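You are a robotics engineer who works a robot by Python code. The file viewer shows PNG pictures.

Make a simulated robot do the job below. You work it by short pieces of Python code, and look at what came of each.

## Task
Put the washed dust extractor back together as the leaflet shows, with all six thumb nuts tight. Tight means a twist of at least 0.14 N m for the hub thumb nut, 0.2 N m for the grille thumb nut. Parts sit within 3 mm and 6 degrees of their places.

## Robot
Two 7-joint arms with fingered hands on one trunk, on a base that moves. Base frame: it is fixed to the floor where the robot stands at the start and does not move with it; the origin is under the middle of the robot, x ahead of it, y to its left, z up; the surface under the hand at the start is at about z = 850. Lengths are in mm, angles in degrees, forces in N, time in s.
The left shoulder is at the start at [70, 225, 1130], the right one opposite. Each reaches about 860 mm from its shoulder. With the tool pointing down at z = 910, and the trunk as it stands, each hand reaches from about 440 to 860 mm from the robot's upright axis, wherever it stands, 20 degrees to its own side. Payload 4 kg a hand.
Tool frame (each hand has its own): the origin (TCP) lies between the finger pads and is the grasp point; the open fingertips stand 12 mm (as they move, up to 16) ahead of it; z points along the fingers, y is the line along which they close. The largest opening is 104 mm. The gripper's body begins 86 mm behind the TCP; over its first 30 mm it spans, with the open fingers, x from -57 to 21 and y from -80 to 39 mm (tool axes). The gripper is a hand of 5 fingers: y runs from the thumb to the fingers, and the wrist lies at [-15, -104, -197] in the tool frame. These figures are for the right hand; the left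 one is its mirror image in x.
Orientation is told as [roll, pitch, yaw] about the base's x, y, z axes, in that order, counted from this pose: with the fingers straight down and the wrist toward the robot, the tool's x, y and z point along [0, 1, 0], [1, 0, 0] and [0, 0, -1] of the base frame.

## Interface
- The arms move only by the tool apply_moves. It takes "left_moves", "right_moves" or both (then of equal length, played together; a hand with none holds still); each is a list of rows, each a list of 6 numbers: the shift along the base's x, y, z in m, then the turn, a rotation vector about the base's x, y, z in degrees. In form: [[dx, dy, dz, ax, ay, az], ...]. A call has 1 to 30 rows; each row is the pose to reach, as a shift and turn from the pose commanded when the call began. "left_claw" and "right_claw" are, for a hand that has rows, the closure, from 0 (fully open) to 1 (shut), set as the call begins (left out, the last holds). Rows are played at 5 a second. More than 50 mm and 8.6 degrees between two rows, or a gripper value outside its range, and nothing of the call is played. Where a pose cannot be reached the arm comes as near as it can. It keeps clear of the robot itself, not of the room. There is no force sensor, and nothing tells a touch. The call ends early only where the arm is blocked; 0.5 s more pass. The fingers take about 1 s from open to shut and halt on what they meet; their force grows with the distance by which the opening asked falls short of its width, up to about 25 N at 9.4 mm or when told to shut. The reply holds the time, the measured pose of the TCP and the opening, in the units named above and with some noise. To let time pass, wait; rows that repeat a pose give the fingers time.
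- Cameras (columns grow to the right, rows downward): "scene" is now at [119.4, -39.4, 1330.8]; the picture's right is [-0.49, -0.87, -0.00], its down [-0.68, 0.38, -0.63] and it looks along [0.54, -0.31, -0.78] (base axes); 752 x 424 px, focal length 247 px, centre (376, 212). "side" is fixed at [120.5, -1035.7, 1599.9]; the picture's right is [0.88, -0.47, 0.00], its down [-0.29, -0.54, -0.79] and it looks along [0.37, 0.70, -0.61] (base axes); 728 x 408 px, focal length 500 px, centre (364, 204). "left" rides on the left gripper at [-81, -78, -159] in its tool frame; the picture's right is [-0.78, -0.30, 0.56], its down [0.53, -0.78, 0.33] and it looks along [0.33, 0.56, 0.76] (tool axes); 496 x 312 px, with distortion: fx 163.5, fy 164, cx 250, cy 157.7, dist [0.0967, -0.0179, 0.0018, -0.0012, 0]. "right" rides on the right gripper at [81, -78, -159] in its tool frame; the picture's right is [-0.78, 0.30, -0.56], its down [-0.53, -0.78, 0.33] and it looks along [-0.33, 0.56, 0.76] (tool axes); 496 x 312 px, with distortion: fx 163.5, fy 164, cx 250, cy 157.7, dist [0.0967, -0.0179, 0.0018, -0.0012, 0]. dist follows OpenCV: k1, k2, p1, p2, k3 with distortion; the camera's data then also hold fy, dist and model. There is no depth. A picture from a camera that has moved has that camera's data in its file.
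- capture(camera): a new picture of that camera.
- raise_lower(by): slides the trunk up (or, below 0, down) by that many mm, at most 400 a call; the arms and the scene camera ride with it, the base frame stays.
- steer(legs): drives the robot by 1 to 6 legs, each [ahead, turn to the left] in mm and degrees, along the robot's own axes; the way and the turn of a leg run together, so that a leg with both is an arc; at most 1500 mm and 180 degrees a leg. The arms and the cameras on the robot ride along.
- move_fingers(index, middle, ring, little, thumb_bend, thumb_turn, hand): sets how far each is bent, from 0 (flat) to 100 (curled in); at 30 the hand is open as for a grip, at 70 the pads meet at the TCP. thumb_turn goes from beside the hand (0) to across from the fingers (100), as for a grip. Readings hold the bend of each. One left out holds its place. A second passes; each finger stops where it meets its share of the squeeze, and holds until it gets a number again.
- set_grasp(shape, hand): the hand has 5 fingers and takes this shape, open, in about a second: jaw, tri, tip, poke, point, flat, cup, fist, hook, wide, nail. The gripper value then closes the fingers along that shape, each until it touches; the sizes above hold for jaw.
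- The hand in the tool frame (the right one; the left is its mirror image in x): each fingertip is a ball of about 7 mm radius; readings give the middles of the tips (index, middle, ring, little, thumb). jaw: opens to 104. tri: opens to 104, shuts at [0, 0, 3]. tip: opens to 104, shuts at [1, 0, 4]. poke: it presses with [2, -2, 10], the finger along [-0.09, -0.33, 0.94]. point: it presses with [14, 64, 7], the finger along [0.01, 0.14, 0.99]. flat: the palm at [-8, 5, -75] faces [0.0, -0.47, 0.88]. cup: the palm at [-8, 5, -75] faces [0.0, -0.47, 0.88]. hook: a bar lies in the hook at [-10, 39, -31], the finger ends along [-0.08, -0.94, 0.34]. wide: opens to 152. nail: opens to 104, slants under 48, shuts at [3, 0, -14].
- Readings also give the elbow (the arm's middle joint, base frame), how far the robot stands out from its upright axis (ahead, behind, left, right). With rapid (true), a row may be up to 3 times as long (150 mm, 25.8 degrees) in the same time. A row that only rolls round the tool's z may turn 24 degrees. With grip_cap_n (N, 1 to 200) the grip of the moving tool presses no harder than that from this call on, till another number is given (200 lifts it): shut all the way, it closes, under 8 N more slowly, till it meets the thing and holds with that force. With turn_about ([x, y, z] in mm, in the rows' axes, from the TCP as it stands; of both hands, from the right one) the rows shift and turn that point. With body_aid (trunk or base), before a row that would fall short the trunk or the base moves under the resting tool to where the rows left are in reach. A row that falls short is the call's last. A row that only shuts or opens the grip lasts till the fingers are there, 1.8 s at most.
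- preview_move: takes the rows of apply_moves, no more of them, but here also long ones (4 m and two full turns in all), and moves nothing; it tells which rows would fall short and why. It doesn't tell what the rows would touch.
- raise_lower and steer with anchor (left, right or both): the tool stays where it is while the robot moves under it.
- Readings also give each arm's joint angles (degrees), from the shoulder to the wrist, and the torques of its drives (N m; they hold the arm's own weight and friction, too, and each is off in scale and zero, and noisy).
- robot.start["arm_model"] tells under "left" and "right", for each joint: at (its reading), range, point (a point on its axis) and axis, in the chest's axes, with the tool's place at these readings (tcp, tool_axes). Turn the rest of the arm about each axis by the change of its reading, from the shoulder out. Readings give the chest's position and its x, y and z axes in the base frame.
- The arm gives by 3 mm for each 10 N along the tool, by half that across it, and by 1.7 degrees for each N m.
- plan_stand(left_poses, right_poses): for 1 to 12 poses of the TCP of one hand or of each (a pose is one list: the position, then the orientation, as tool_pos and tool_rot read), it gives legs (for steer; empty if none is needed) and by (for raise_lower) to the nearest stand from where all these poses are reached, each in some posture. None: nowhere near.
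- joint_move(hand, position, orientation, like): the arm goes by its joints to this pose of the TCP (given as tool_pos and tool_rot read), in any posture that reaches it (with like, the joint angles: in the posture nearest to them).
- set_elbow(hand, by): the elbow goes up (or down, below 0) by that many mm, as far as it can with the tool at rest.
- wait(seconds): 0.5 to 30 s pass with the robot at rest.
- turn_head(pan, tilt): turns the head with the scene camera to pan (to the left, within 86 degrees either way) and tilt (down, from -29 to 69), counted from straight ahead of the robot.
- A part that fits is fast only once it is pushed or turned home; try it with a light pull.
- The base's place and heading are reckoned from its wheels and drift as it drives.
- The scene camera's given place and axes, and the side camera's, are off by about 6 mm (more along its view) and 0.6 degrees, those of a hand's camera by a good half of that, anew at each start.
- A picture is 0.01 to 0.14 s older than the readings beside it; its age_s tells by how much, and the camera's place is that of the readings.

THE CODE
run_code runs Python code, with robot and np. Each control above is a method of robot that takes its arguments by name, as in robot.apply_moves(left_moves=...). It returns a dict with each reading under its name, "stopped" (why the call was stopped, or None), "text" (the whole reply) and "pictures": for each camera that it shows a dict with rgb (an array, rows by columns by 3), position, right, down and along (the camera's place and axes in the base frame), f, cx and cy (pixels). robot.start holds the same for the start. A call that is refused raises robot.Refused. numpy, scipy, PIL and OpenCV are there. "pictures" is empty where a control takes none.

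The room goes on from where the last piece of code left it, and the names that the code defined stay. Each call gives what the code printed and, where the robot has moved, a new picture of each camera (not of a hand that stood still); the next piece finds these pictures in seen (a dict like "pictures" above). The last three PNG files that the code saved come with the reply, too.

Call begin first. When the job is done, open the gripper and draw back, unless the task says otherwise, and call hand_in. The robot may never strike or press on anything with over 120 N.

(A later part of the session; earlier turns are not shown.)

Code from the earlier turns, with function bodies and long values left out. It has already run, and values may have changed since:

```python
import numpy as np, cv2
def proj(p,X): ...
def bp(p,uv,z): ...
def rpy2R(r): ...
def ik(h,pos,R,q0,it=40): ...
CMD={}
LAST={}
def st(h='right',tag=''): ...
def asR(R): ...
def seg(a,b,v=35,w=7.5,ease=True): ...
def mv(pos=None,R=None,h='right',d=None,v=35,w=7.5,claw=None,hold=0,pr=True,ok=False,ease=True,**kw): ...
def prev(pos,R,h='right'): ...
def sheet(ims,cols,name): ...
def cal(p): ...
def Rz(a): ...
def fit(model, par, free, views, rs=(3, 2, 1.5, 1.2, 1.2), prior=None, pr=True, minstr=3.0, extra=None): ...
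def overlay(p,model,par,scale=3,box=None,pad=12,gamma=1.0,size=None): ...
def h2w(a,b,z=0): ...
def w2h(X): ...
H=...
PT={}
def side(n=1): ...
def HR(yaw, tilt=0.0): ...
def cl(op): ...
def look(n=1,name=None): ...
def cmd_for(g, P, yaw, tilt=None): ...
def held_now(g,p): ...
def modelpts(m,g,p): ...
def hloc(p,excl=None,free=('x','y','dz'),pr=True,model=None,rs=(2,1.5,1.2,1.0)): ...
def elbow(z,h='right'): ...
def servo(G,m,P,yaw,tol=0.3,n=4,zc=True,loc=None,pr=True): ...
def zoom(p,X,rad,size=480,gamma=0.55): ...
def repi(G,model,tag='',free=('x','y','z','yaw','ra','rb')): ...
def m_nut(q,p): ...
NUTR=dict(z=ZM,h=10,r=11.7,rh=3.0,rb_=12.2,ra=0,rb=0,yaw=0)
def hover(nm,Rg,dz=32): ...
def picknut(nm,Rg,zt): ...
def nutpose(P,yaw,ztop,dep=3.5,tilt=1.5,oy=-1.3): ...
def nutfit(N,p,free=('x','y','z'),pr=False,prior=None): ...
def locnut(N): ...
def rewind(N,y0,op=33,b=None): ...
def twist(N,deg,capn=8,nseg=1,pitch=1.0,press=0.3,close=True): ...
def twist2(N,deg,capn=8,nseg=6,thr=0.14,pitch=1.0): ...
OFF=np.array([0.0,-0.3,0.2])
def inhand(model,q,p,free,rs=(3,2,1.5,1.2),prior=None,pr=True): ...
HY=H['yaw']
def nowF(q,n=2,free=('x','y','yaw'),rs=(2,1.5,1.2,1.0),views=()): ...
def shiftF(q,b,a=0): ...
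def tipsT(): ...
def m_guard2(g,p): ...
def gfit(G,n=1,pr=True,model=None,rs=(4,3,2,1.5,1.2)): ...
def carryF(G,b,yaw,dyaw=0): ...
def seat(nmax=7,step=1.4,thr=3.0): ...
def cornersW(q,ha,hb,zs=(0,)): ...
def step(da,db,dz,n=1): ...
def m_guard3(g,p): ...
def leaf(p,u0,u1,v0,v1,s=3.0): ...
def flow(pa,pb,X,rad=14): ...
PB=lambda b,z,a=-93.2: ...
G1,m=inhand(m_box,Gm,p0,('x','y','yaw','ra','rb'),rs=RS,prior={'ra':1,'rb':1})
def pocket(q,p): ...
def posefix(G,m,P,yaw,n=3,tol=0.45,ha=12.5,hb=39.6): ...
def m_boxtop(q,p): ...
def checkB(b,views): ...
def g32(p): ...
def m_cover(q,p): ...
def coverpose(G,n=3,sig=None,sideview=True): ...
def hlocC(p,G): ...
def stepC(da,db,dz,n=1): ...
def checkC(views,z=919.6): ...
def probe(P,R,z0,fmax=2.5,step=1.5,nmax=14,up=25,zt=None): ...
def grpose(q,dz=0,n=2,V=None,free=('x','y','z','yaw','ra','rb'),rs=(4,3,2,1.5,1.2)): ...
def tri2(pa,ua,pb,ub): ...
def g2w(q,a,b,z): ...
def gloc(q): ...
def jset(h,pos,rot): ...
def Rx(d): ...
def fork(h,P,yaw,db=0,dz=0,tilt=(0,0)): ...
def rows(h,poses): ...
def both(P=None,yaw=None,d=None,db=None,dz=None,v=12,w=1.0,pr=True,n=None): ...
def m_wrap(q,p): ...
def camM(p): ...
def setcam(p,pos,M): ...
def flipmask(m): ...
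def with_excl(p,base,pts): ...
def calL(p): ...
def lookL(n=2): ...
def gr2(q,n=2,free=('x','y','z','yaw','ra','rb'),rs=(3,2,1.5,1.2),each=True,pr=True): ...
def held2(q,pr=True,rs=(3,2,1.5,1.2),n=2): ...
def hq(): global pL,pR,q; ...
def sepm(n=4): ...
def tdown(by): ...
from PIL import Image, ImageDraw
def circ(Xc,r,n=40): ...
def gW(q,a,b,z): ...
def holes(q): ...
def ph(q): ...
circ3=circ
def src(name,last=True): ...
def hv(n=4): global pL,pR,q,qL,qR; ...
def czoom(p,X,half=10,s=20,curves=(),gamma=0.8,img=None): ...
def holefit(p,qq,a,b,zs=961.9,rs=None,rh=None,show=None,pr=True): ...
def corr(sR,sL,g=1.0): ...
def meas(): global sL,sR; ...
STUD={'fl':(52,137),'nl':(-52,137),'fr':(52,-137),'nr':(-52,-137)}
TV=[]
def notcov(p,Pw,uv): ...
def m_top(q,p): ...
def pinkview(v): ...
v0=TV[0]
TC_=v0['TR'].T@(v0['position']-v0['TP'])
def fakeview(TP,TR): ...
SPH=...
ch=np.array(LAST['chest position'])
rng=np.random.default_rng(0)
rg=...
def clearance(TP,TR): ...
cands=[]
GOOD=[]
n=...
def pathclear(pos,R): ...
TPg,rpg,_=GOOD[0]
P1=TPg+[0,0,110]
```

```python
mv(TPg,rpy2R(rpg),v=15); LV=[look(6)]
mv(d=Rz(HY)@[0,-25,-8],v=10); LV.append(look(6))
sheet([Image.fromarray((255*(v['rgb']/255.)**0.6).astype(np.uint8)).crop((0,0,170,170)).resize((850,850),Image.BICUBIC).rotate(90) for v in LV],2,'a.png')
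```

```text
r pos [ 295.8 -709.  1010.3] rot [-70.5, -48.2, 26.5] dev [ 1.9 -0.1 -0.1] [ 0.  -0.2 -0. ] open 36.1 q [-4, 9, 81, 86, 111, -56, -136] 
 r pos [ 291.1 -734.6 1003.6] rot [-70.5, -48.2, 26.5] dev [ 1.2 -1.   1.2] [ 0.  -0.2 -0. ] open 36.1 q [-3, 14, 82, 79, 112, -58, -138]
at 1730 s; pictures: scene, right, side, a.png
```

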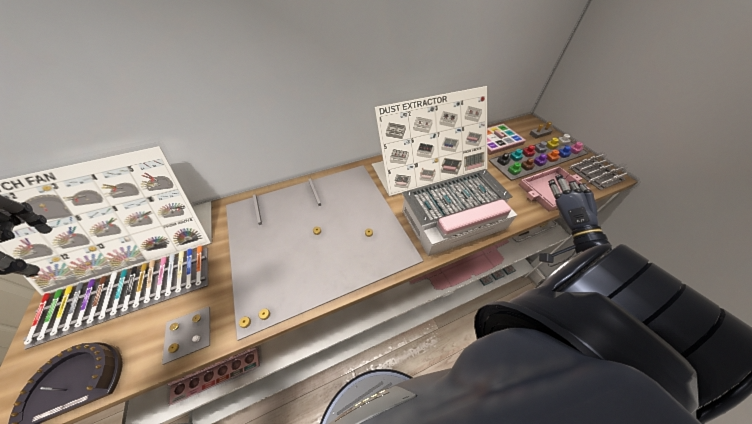

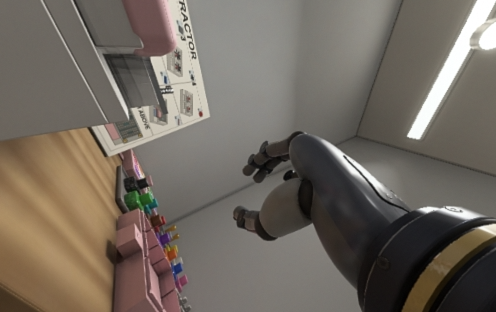

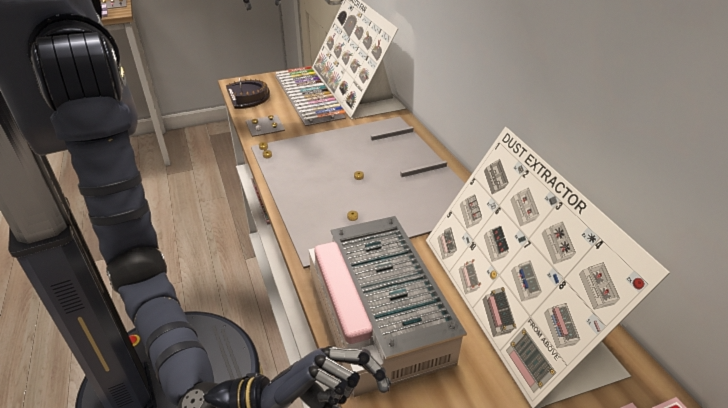

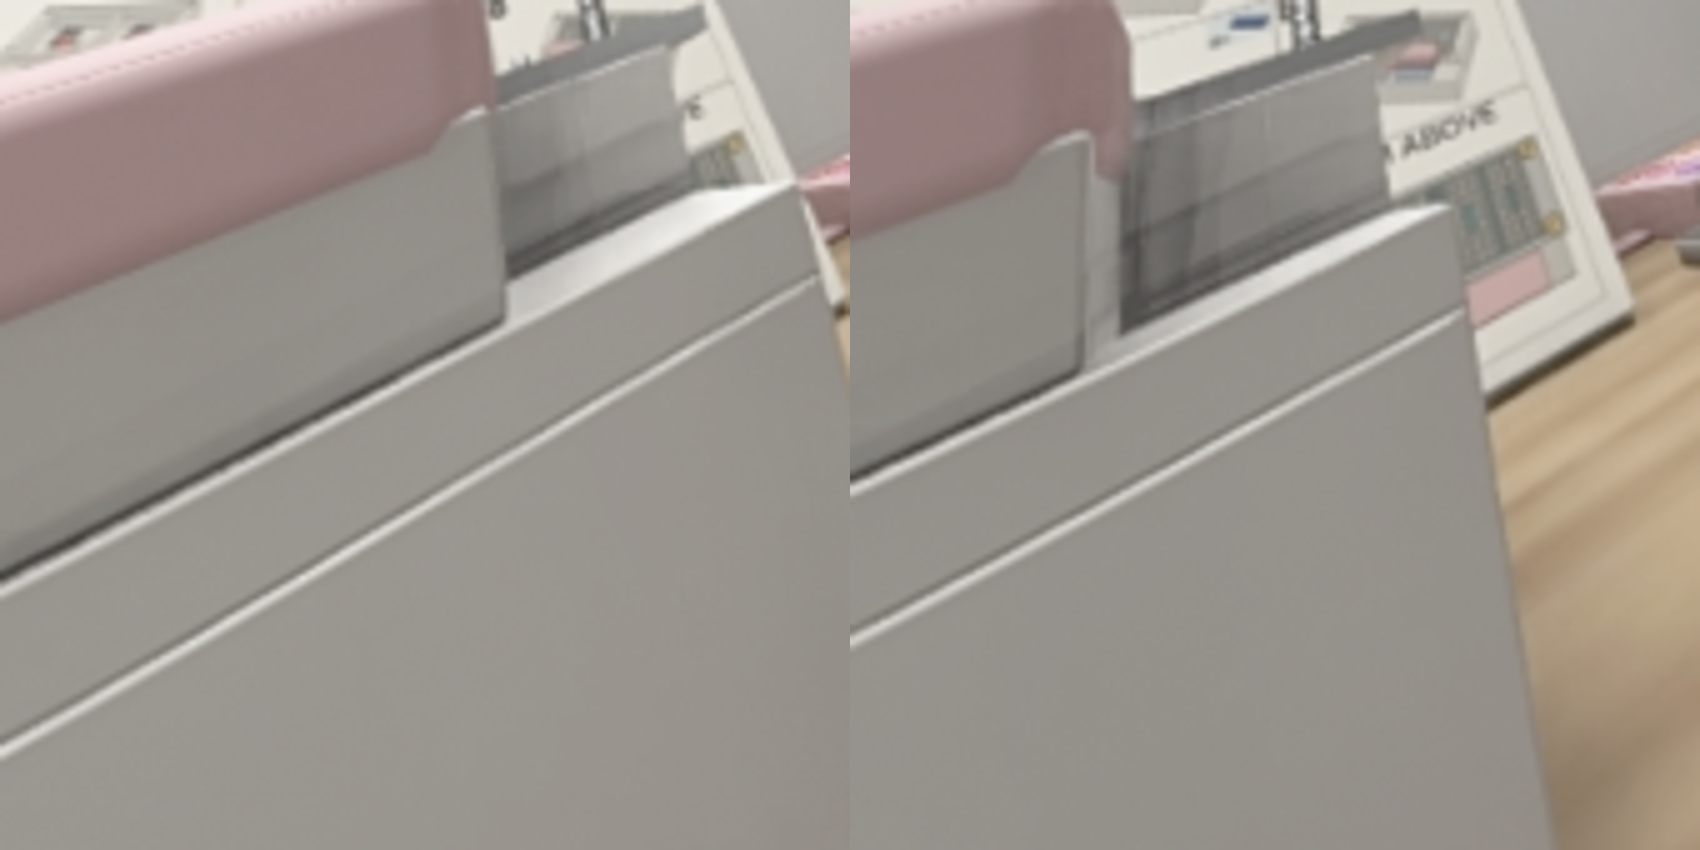

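```python
mv(P1,rpy2R(rpg),v=25,pr=False); mv((400,-660,1090),HR(-10),v=25,w=6); print(LAST['right_elbow'])
mv((480,-400,1050),HR(15),v=35); print(LAST['right_elbow'],LAST['chest position'])
mv((510,-240,960),HR(30,1.5),v=35); print(LAST['right_elbow'],LAST['chest position'])
NV=[]
for dp,y in (((0,0,0),30),((0,0,-35),30),((10,20,-35),-20),((0,0,-35),75)):
    mv(np.array([512,-235,960.])+dp,HR(y,1.5),v=25,pr=False); NV.append(look(3))
NY=dict(NUTR,x=512.7,y=-231.0,z=856.6,h=13,r=11.5,rb_=12.3)
NY=fit(m_nut,NY,['x','y','h','r','rb_','rh'],NV,rs=(3,2,1.5,1.2))
sheet([overlay(v,m_nut,NY,size=420,gamma=0.8) for v in NV]+[zoom(v,(NY['x'],NY['y'],863),18,size=420,gamma=0.8) for v in NV],4,'a.png')
```

```text
r pos [ 400.3 -660.7 1090.3] rot [-0.1, 0.1, -10.0] dev [ 0.3 -0.7  0.3] [-0.1  0.1  0. ] open 36.1 q [-14, 61, 48, 88, 67, -81, -14] 
[46.6, -521.6, 1157.2]
 r pos [ 479.5 -398.3 1050.4] rot [-0.1, 0.1, 15.1] dev [-0.5  1.7  0.4] [-0.1  0.1  0.1] open 36.1 q [4, 62, 7, 114, 65, -73, 4] 
[99.0, -517.6, 1148.2] [0.2, 0.5, 1300.3]
 r pos [ 509.7 -241.   960.5] rot [0.2, -1.5, 30.0] dev [-0.3 -1.   0.5] [0.2 0.1 0. ] open 36.1 q [17, 44, -20, 112, 49, -69, 1] 
[157.2, -449.7, 1076.2] [0.1, 0.4, 1300.3]
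x=512.71(0.12) y=-230.88(0.07) h=12.93(0.25) r=11.97(0.07) rb_=12.38(0.12) rh=2.95(0.10) n 193 res 0.20
at 1747 s; pictures: scene, right, side, a.png
```

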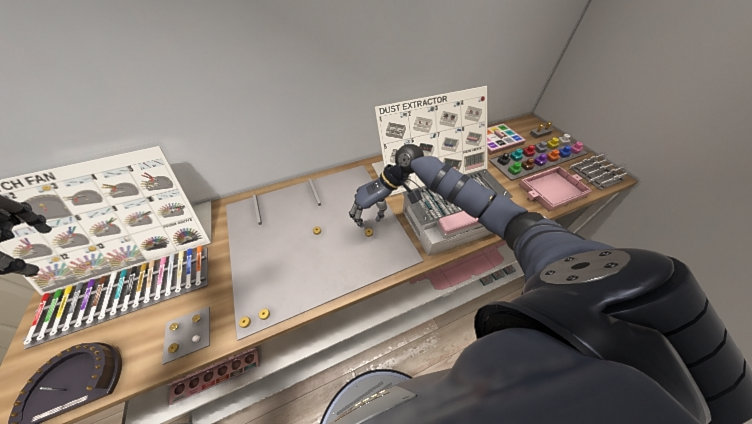

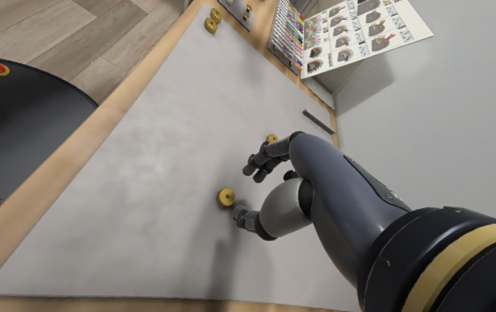

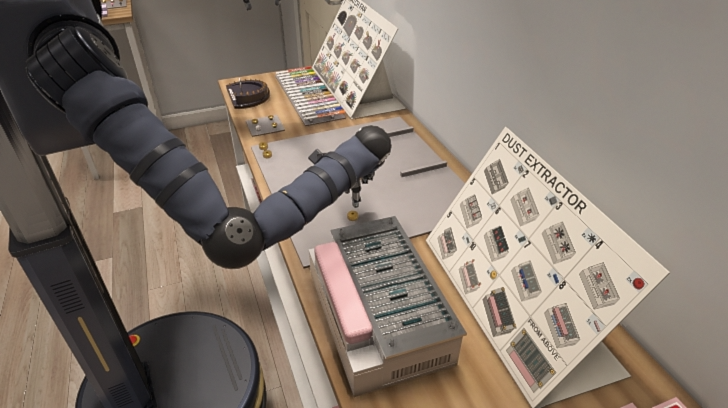

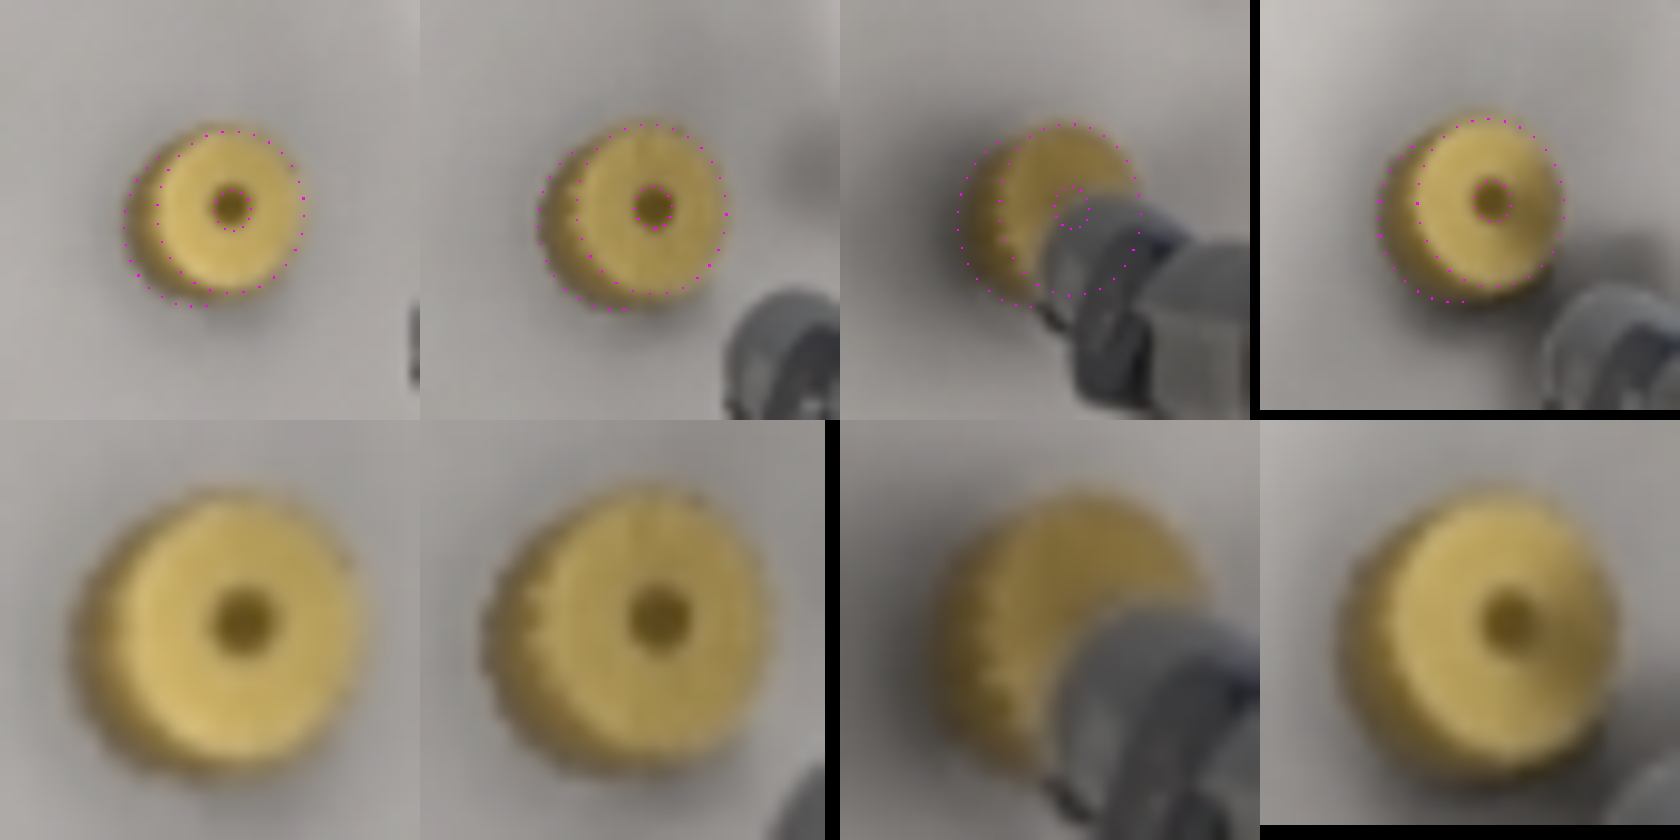

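```python
_hloc0=hloc
def hloc(p,excl=None,free=('x','y','dz'),pr=True,model=None,rs=(2,1.5,1.2,1.0)): return _hloc0(p,excl,free,pr,model or m_top,rs)
NUTY=dict(NUTR,z=856.9,h=12.6,r=12.0,rb_=12.4,rh=2.95)
for k in('y1','y2','y3','y4'): PT[k]=dict(NUTY,x=PT[k]['x'],y=PT[k]['y'])
PT['y4'].update(x=NY['x'],y=NY['y'])
Rg=HR(30,1.5)
q2,p=hover('y4',Rg); PT['y4'].update(x=(q2['x']+NY['x'])/2,y=(q2['y']+NY['y'])/2)
G,m,p,p0=picknut('y4',Rg,8.0)
sheet([overlay(p,m,G,size=500,gamma=0.7,pad=16),zoom(p0,(PT['y4']['x'],PT['y4']['y'],865),26,size=500,gamma=0.7)],2,'a.png')
```

```text
r pos [ 513.7 -231.5  892.7] rot [0.2, -1.6, 30.1] dev [ 0.2 -1.4 -0.8] [0.2 0.  0.1] open 36.1 q [14, 41, -25, 105, 45, -60, -2] 
x=512.17(0.11) y=-231.12(0.11) n 51 res 0.14
x=513.00(0.11) y=-231.05(0.11) n 52 res 0.13
rel [-0.7 -0.2  3.5]
dev [0.2 0.3 0.8] [ 514.1 -230.1  870.3]
 r pos [ 512.2 -231.3  871.7] rot [0.2, -1.3, 30.3] dev [-1.7 -0.9  2.2] [0.1 0.3 0.3] open 12.0 q [13, 40, -26, 102, 44, -57, -3] 
[[9.1, 10.6, 4.5], [-8.0, 11.5, 4.4], [-25.3, -7.4, -60.5], [-36.2, -7.2, -67.3], [0.6, -21.2, 4.0]]
x=510.26(0.15) y=-232.61(0.13) n 32 res 0.13
{'x': np.float64(-2.7), 'y': np.float64(-2.01), 'z': np.float64(-13.94), 'yaw': 0}
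x=-2.59(0.50) y=-2.09(0.42) z=-14.02(0.39) ra=0.02(1.97) rb=1.77(1.94) n 29 res 0.23
at 1755 s; pictures: scene, right, side, a.png
```

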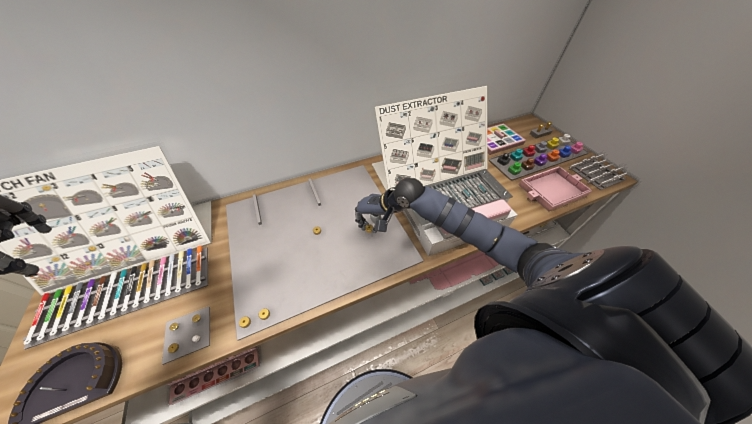

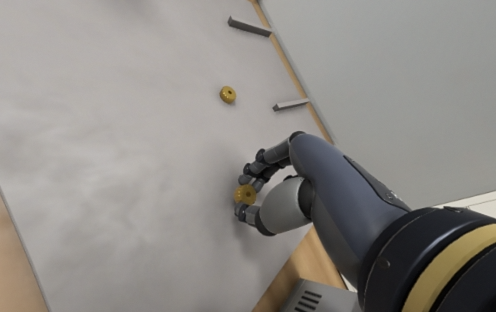

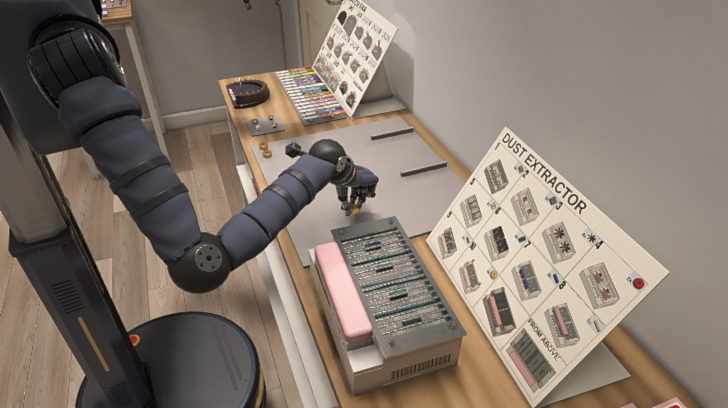

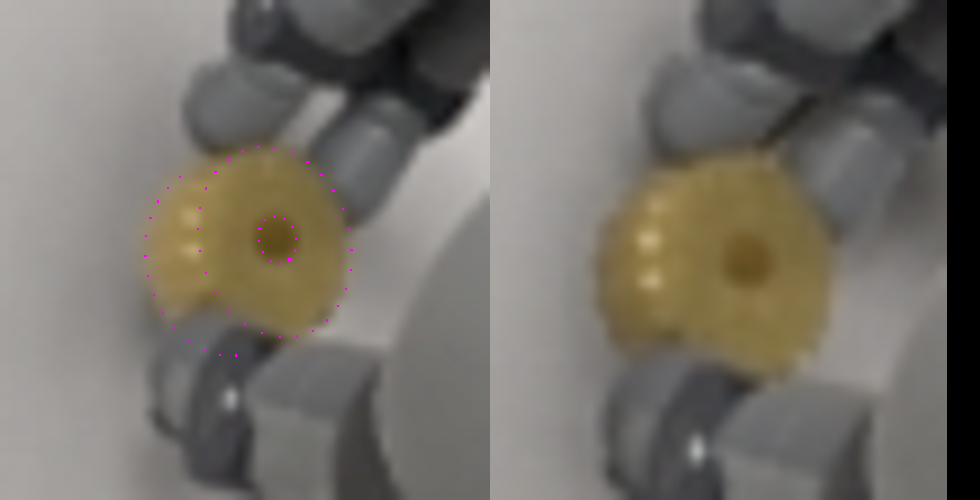

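```python
mv(d=(0,0,115),v=25,pr=False)
S_=h2w(*STUD['fl'],0)
c,Rc=cmd_for(G,(S_[0],S_[1],995),10); mv(c,Rc,v=25)
p=look(3); G,m=inhand(m_nut,G,p,['x','y','z','ra','rb'],prior=dict(z=0.3,ra=2,rb=2))
c,Rc=cmd_for(dict(G,ra=0,rb=0),(S_[0],S_[1],972),10); mv(c,Rc,v=10)
p=look(3); pl=hloc(p,modelpts(m,G,p)); X,e=held_now(G,pl); print(w2h(X),e)
sheet([overlay(pl,m_top,dict(H,dz=0),size=800,gamma=0.8),czoom(pl,h2w(52,137,965),half=25,s=16,curves=[(circ3(h2w(52,137,961.9),2.2),'red'),(circ3(h2w(52,137,949.8),4),'lime')])],2,'a.png')
```

```text
r pos [ 525.5 -381.  1010.2] rot [-0.7, -2.8, 40.1] dev [ 0.9 -0.6  1.3] [ 0.   0.  -0.1] open 11.9 q [18, 57, -8, 96, 79, -70, -31] 
x=-2.33(0.40) y=-2.18(0.27) z=-14.08(0.30) ra=-0.46(1.29) rb=1.50(1.42) n 30 res 0.20
 r pos [ 525.1 -381.3  987. ] rot [-0.2, -1.4, 40.0] dev [ 0.3 -1.   1.1] [-0.2 -0.3 -0.1] open 11.9 q [18, 56, -10, 94, 78, -69, -32] 
hloc [-0.19, -0.12, -0.63] dyaw 0.00 n 91 res 0.22
[ 52.2 136.8 971.7] [ 9.8  1.2 -0.7]
at 1761 s; pictures: scene, right, side, a.png
```

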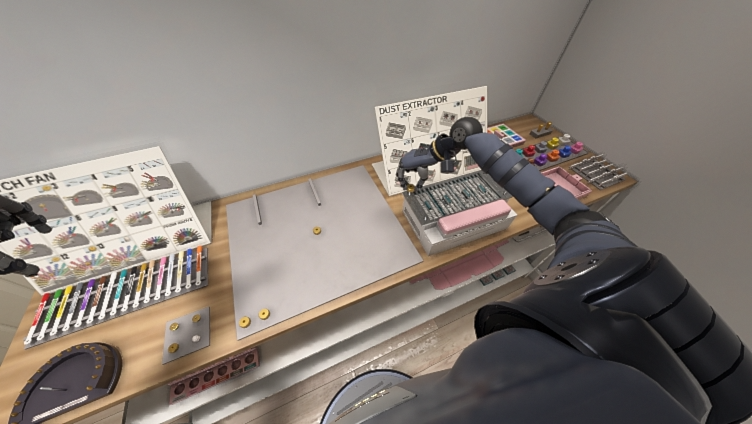

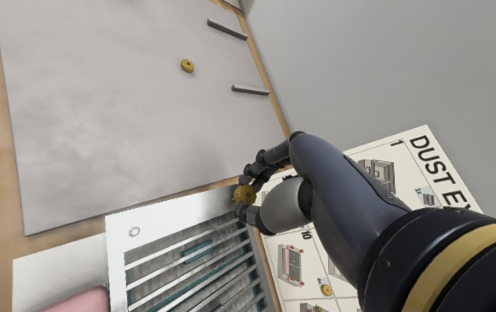

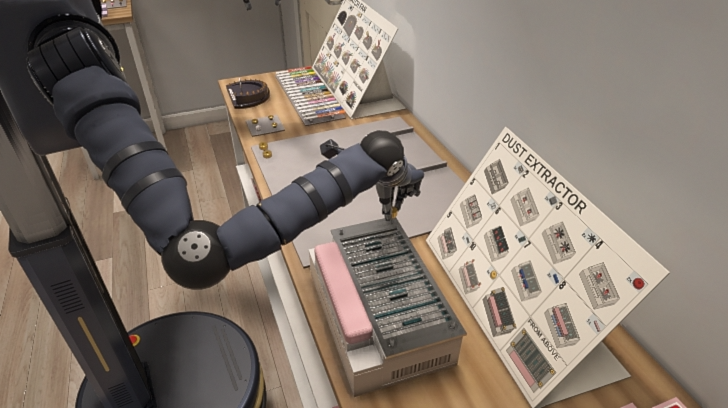

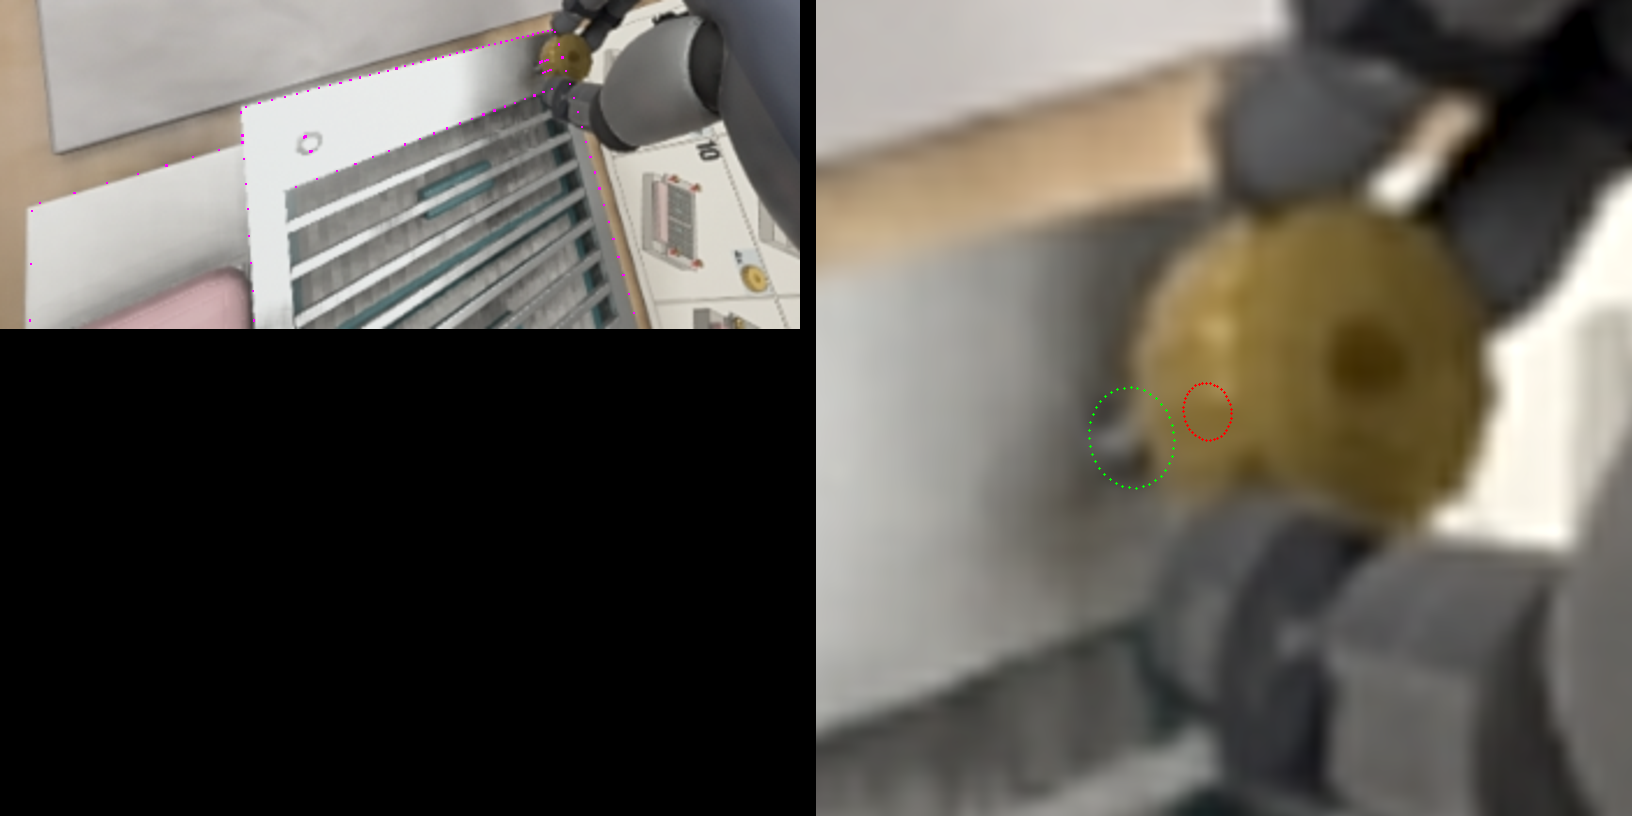

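```python
def lowernut(G,m,P,ztop=961.9,zmin=950.5):
    p=servo(G,m,(P[0],P[1],ztop+3.2),None,tol=0.35,n=6)
    for k in range(12):
        mv(d=(0,0,-1.5),v=1.5,pr=False); p,G1,X,dev=repi(G,m_nut,free=('x','y','ra','rb'))
        raw=LAST['right_tool_pos'][2]-CMD['right'][0][2]
        if k==0: d0=min(max(dev[2],-0.5),0.8)
        if dev[2]-d0>1.3 or X[2]<zmin: break
    print('raw dz',round(raw,1))
    return dict(G1,ra=0,rb=0),X,p
G1,X,p=lowernut(G,m,S_)
sheet([overlay(p,m,G1,size=500,gamma=0.7,pad=16),zoom(side(3),h2w(52,137,960),30,size=500,gamma=0.8)],2,'a.png')
```

```text
servo err [-0.15, 0.25, -6.56] yaw 0.00 tilt [1.22, -0.67]
Traceback (most recent call last):
  File "code266", line 10, in <module>
    G1,X,p=lowernut(G,m,S_)
           ~~~~~~~~^^^^^^^^
  File "code266", line 2, in lowernut
    p=servo(G,m,(P[0],P[1],ztop+3.2),None,tol=0.35,n=6)
Stop: servo error large
at 1761 s; pictures: none, as the robot has not moved
```

```python
mv(d=(0,0,-6),v=4,pr=False)
G1,X,p=lowernut(G,m,S_)
sheet([overlay(p,m,G1,size=500,gamma=0.7,pad=16),zoom(side(3),h2w(52,137,960),30,size=500,gamma=0.8)],2,'a.png')
```

```text
servo err [-0.88, -0.77, -0.16] yaw 0.00 tilt [1.29, -0.6]
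 servo err [0.38, 0.51, -0.85] yaw 0.00 tilt [1.18, -0.67]
 servo err [0.23, 0.56, -0.35] yaw 0.00 tilt [1.22, -0.66]
 servo err [-0.32, -0.59, 1.01] yaw 0.00 tilt [1.21, -0.57]
 servo err [0.99, 0.09, 0.15] yaw 0.00 tilt [1.52, -0.41]
 servo err [0.9, -0.21, 0.21] yaw 0.00 tilt [1.55, -0.4]
 [51.67, 136.85, 962.81] [ 9.9  0.2 -0.9] dev [-0.3 -0.3 -1.3] inhand [-2.7, -2.1, -14.1] res 0.23 open 11.5
 [51.68, 136.91, 961.86] [ 9.9  0.6 -1.3] dev [-0.2 -0.3 -0.8] inhand [-2.7, -2.0, -14.1] res 0.21 open 11.5
 [52.15, 137.07, 960.44] [ 9.9 -1.2 -2.7] dev [-0.2 -0.2 -0.7] inhand [-2.3, -2.1, -14.1] res 0.28 open 11.5
 [51.84, 137.15, 959.05] [9.9 0.9 1. ] dev [ 0.1 -0.2 -0.6] inhand [-2.8, -1.9, -14.1] res 0.24 open 11.2
 [52.07, 137.08, 957.83] [9.8 0.2 0.5] dev [ 0.2 -0.4 -0.3] inhand [-2.8, -1.8, -14.1] res 0.26 open 11.2
 [52.32, 137.29, 955.57] [10.1 -3.4 -3.4] dev [-0.2 -0.1 -1.1] inhand [-2.1, -2.1, -14.1] res 0.21 open 11.2
 [51.73, 136.52, 954.17] [ 9.8  1.7 -0.2] dev [ 0.2 -0.5 -0.9] inhand [-3.2, -2.2, -14.1] res 0.12 open 11.1
 [51.36, 136.49, 952.1] [9.9 3.5 1.4] dev [-0.2 -0.6 -1.5] inhand [-3.2, -2.0, -14.1] res 0.17 open 11.1
 [52.39, 136.48, 951.47] [10.  -1.2 -2.6] dev [ 0.  -0.2 -0.6] inhand [-2.4, -2.7, -14.1] res 0.24 open 11.9
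 [52.72, 136.43, 951.35] [10.1 -2.5 -3.2] dev [-0.  -0.3  0.7] inhand [-2.1, -2.7, -14.1] res 0.22 open 12.4
 [52.83, 136.38, 951.11] [10.  -2.6 -3.3] dev [-0.  -0.6  2. ] inhand [-2.0, -2.6, -14.1] res 0.27 open 12.7
raw dz 3.1
at 1770 s; pictures: scene, right, side, a.png
```

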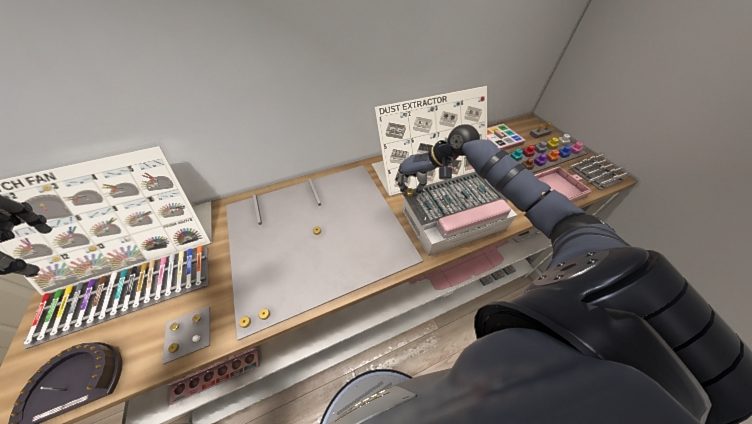

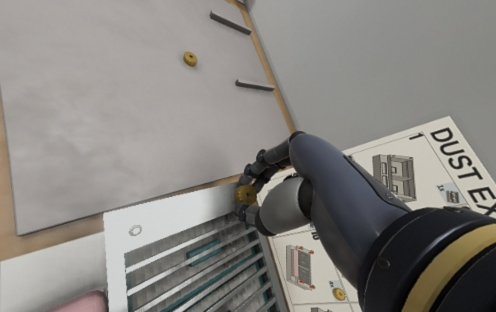

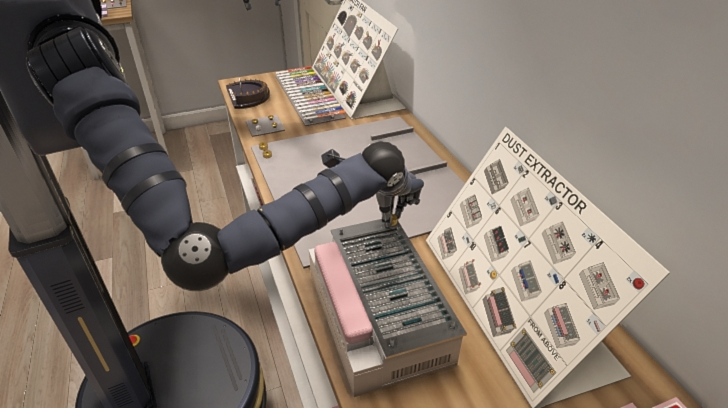

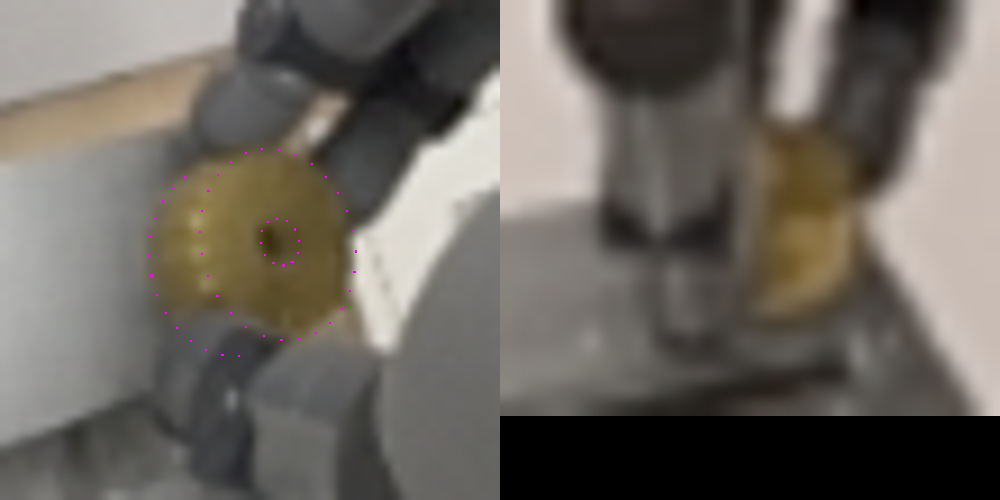

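```python
mv(d=(0,0,2.0),v=2)
N=dict(NUTY,x=S_[0],y=S_[1],z=951.6,dep=2.2)
print(LAST['right_fingertips'])
twist(N,-90,close=False,nseg=3,press=0.0)
print(LAST['right_fingertips'])
mv(claw=cl(33),pr=False,hold=1); pa=locnut(N); st()
mv(d=(0,0,25),v=8,pr=False); pb=locnut(N)
mv(R=HR(30,1.5),pr=False); pc=locnut(N)
mv(R=HR(80,1.5),pr=False); pd=locnut(N)
qn=nutfit(N,[pa,pb,pc,pd],prior=dict(x=1,y=1,z=2),pr=True); print(w2h((qn['x'],qn['y'],qn['z'])))
sheet([overlay(v,m_nut,qn,size=420,gamma=0.7,pad=16) for v in (pa,pb,pc,pd)]+[zoom(side(4),h2w(52,137,958),25,size=420,gamma=0.8)],4,'a.png')
```

```text
r pos [ 526.3 -380.3  966.5] rot [0.3, -1.5, 40.1] dev [1.2 0.1 1.3] [ 0.2 -0.1 -0. ] open 12.8 q [17, 54, -11, 92, 77, -67, -34] 
[[7.6, 10.6, 4.2], [-9.4, 10.0, 4.1], [-25.0, -5.2, -64.4], [-36.6, -4.6, -69.7], [0.1, -21.1, 3.1]]
   Mr [0.04, 0.06, 0.04, -0.03] op [12.8, 12.0, 11.9, 11.9] drz [0.2, -0.1, -0.1] dev [-0.1 -0.8  1.9] q [18, 35, -13, 108, 4, -99, 62]
[[9.1, 11.5, 4.1], [-8.8, 10.3, 4.3], [-25.0, -5.2, -64.4], [-36.6, -4.6, -69.7], [-1.0, -20.4, 3.7]]
 r pos [ 526.4 -385.6  965.2] rot [0.1, -1.5, -49.9] dev [ 1.1 -0.5  0.3] [-0.2 -0.1 -0. ] open 30.2 q [18, 35, -13, 108, 4, -99, 62] 
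x=522.54(0.07) y=-383.60(0.07) z=953.17(0.12) n 197 res 0.22
[ 51.7 136.5 953.2]
at 1782 s; pictures: scene, right, side, a.png
```

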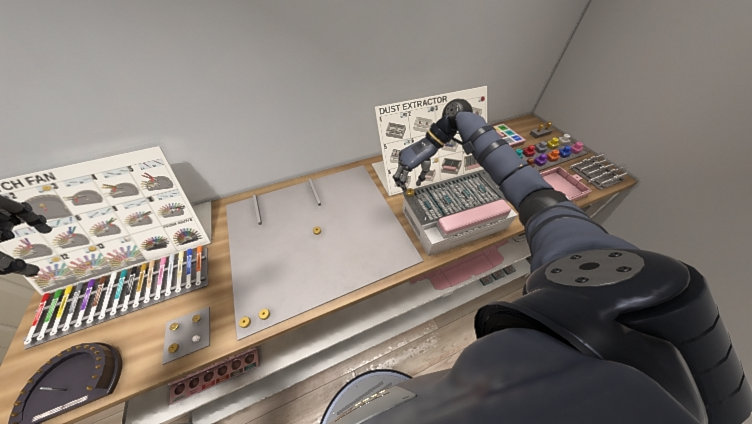

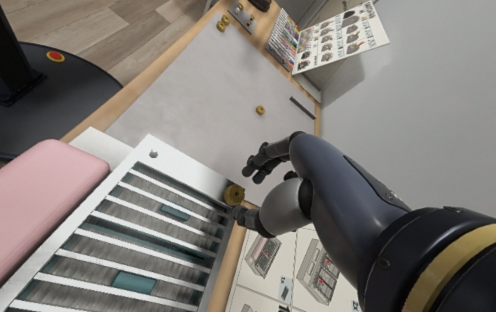

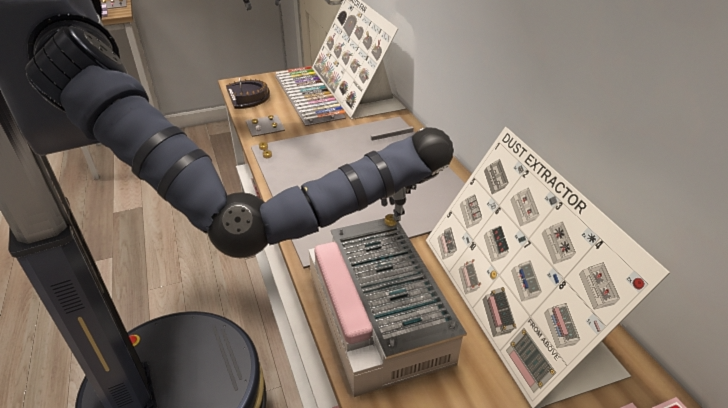

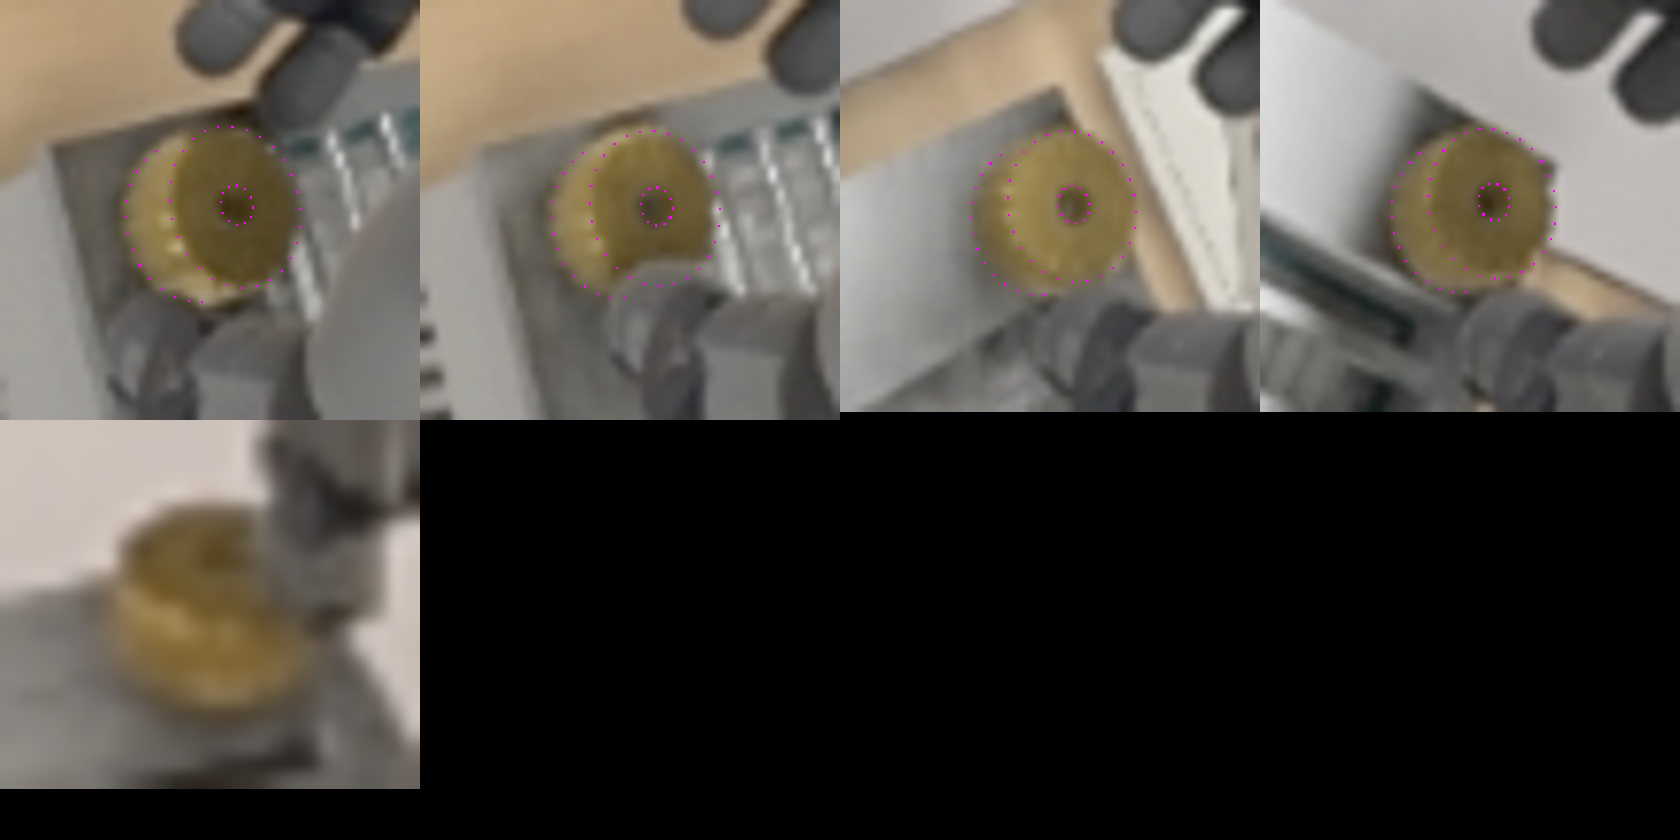

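```python
N.update(x=qn['x'],y=qn['y'],z=qn['z'])
mv((None,None,995),pr=False)
mv(h2w(-4,140,995),HR(HY,1.5),claw=cl(22),pr=False); print(LAST['right_fingertips'],LAST['right_opening'])
L5=probe(h2w(-4,140,0),HR(HY,1.5),969,zt=995,up=26,fmax=2.0,step=1.0)
p=look(2); hloc(p); print(LAST['right_fingertips'])
```

```text
[[9.1, 18.3, 4.3], [-8.1, 18.3, 4.2], [-25.0, -6.7, -55.1], [-35.8, -7.6, -62.4], [0.4, -19.1, 3.0]] 22.0
[[968.  967.  966.  965.  964.  963.  962.  961. ]
 [968.4 966.3 965.6 963.3 963.4 963.3 963.3 963.2]
 [968.2 967.  965.9 964.6 964.  963.6 963.3 962.9]]
hloc [-0.58, -0.18, 0.03] dyaw 0.00 n 99 res 0.21
[[9.1, 18.3, 4.3], [-8.1, 18.3, 4.2], [-25.0, -6.7, -55.1], [-35.8, -7.6, -62.4], [0.4, -19.1, 3.0]]
at 1793 s; pictures: scene, right, side
```

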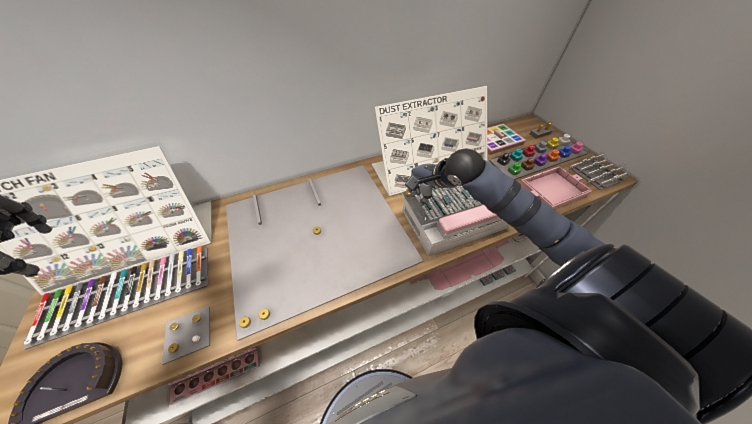

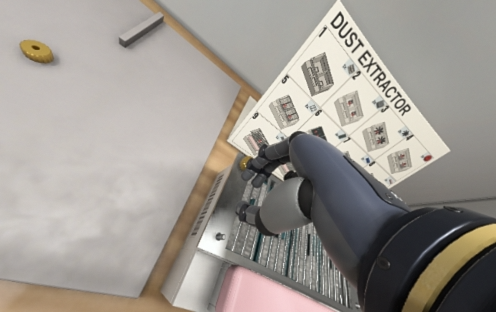

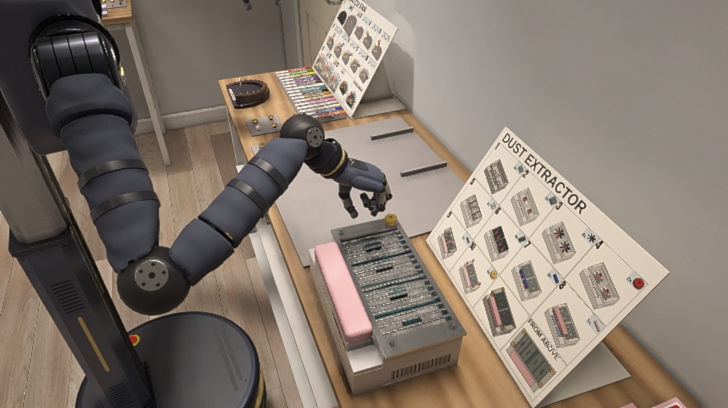

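```python
ZT=963.9   # lowest TCP height that keeps the tips off the plate
def setdep(N,mx=4.0,zt=None): N['dep']=float(min(mx,N['z']+N['h']+3.4-OFF[2]-(zt or ZT)))
def tonut(N,yaw,op=33):
    setdep(N); c,R=nutpose((N['x'],N['y']),yaw,N['z']+N['h'],N['dep'])
    if CMD['right'][0][2]<990: mv((None,None,992),pr=False,v=12)
    mv(c+[0,0,26],R,claw=cl(op),pr=False,v=25); mv(c+[0,0,8],R,v=8,pr=False); mv(c,R,v=4,pr=False)
for y in (90,-60,-75,-90):
    c,R=nutpose((N['x'],N['y']),y,N['z']+N['h'],3); print(y,prev(c+[0,0,26],R)[:110].replace('\n','|'))
tonut(N,85); st()
hit=twist2(N,-145,nseg=5)
setdep(N); pa,pb=rewind(N,85); print(N['dep'])
```

```text
90 every row is in reach|right fingertips at the last pose, as now bent (base frame): [[514.0, -364.0, 989.0], [5
-60 every row is in reach|right fingertips at the last pose, as now bent (base frame): [[540.0, -395.0, 989.0], [5
-75 every row is in reach|right fingertips at the last pose, as now bent (base frame): [[536.0, -400.0, 989.0], [5
-90 every row is in reach|right fingertips at the last pose, as now bent (base frame): [[532.0, -403.0, 989.0], [5
 r pos [ 522.1 -382.6  964.9] rot [0.4, -1.4, 85.0] dev [-0.5 -0.5 -0.1] [-0.1  0.4  0. ] open 33.1 q [37, 48, -22, 69, 90, -94, -83] 
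   Mr [-0.03, -0.06, -0.04, 0.01, -0.0, -0.06] op 15.8 yaw -60.0
nut [51.64, 136.45, 952.73] res 0.27
4.0
at 1813 s; pictures: scene, right, side
```

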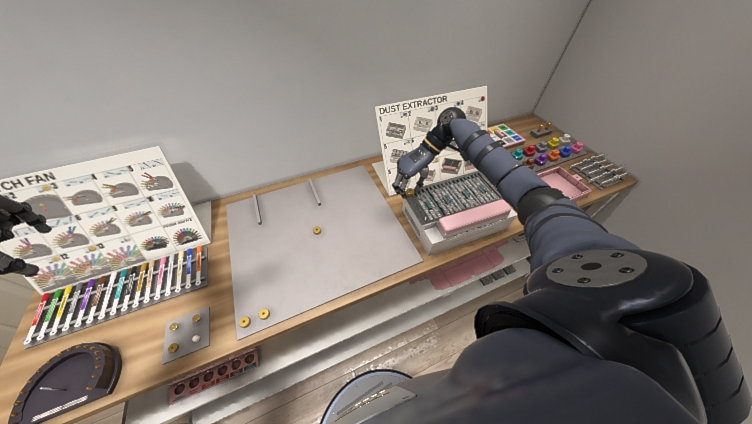

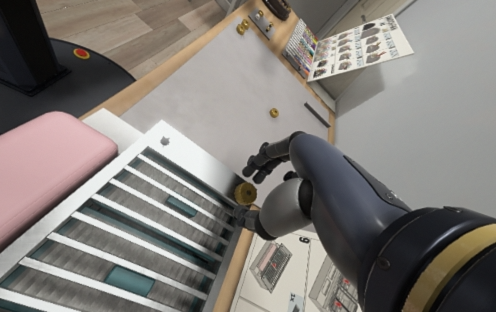

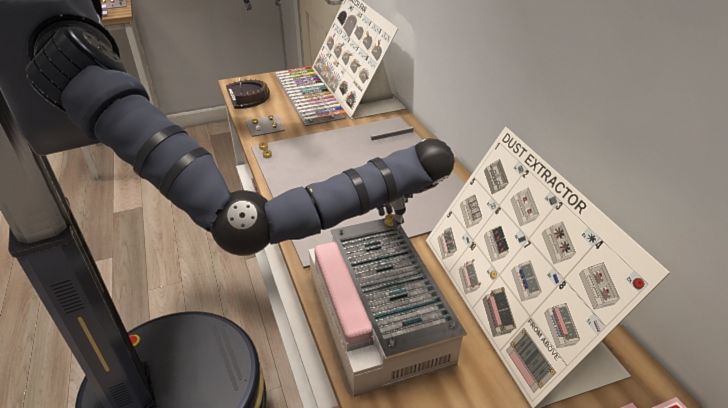

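```python
def rundown(N,y0,deg,n,nseg=6,thr=0.13):
    for i in range(n):
        hit=twist2(N,deg,nseg=nseg,thr=thr)
        if hit: print('HIT at yaw',LAST['right_tool_rot'][2]); return True
        setdep(N); rewind(N,y0); setdep(N)
    return False
hit=rundown(N,85,-160,4); print(N['dep'],LAST['chest position'],LAST['right_joint angles'])
```

```text
Mr [-0.0, -0.05, 0.02, -0.05, 0.03, 0.03, 0.04] op 13.9 yaw -75.0
nut [51.57, 136.59, 952.09] res 0.25
   Mr [-0.02, -0.07, -0.07, 0.04, 0.03, 0.03, -0.02] op 12.4 yaw -75.3
nut [51.51, 136.69, 951.98] res 0.29
   Mr [0.01, -0.04, -0.03, -0.05, -0.0, 0.01, -0.07] op 15.3 yaw -74.9
nut [51.53, 136.78, 951.45] res 0.28
   Mr [-0.01, 0.05, 0.03, 0.03, 0.01, 0.03, 0.0] op 14.5 yaw -75.1
nut [51.44, 136.67, 951.26] res 0.31 REJECTED
2.9082729557845823 [0.8, 0.4, 1299.8] [39.4, 52.3, -29.8, 69.8, 96.4, -89.2, -83.2]
at 1878 s; pictures: scene, side
```

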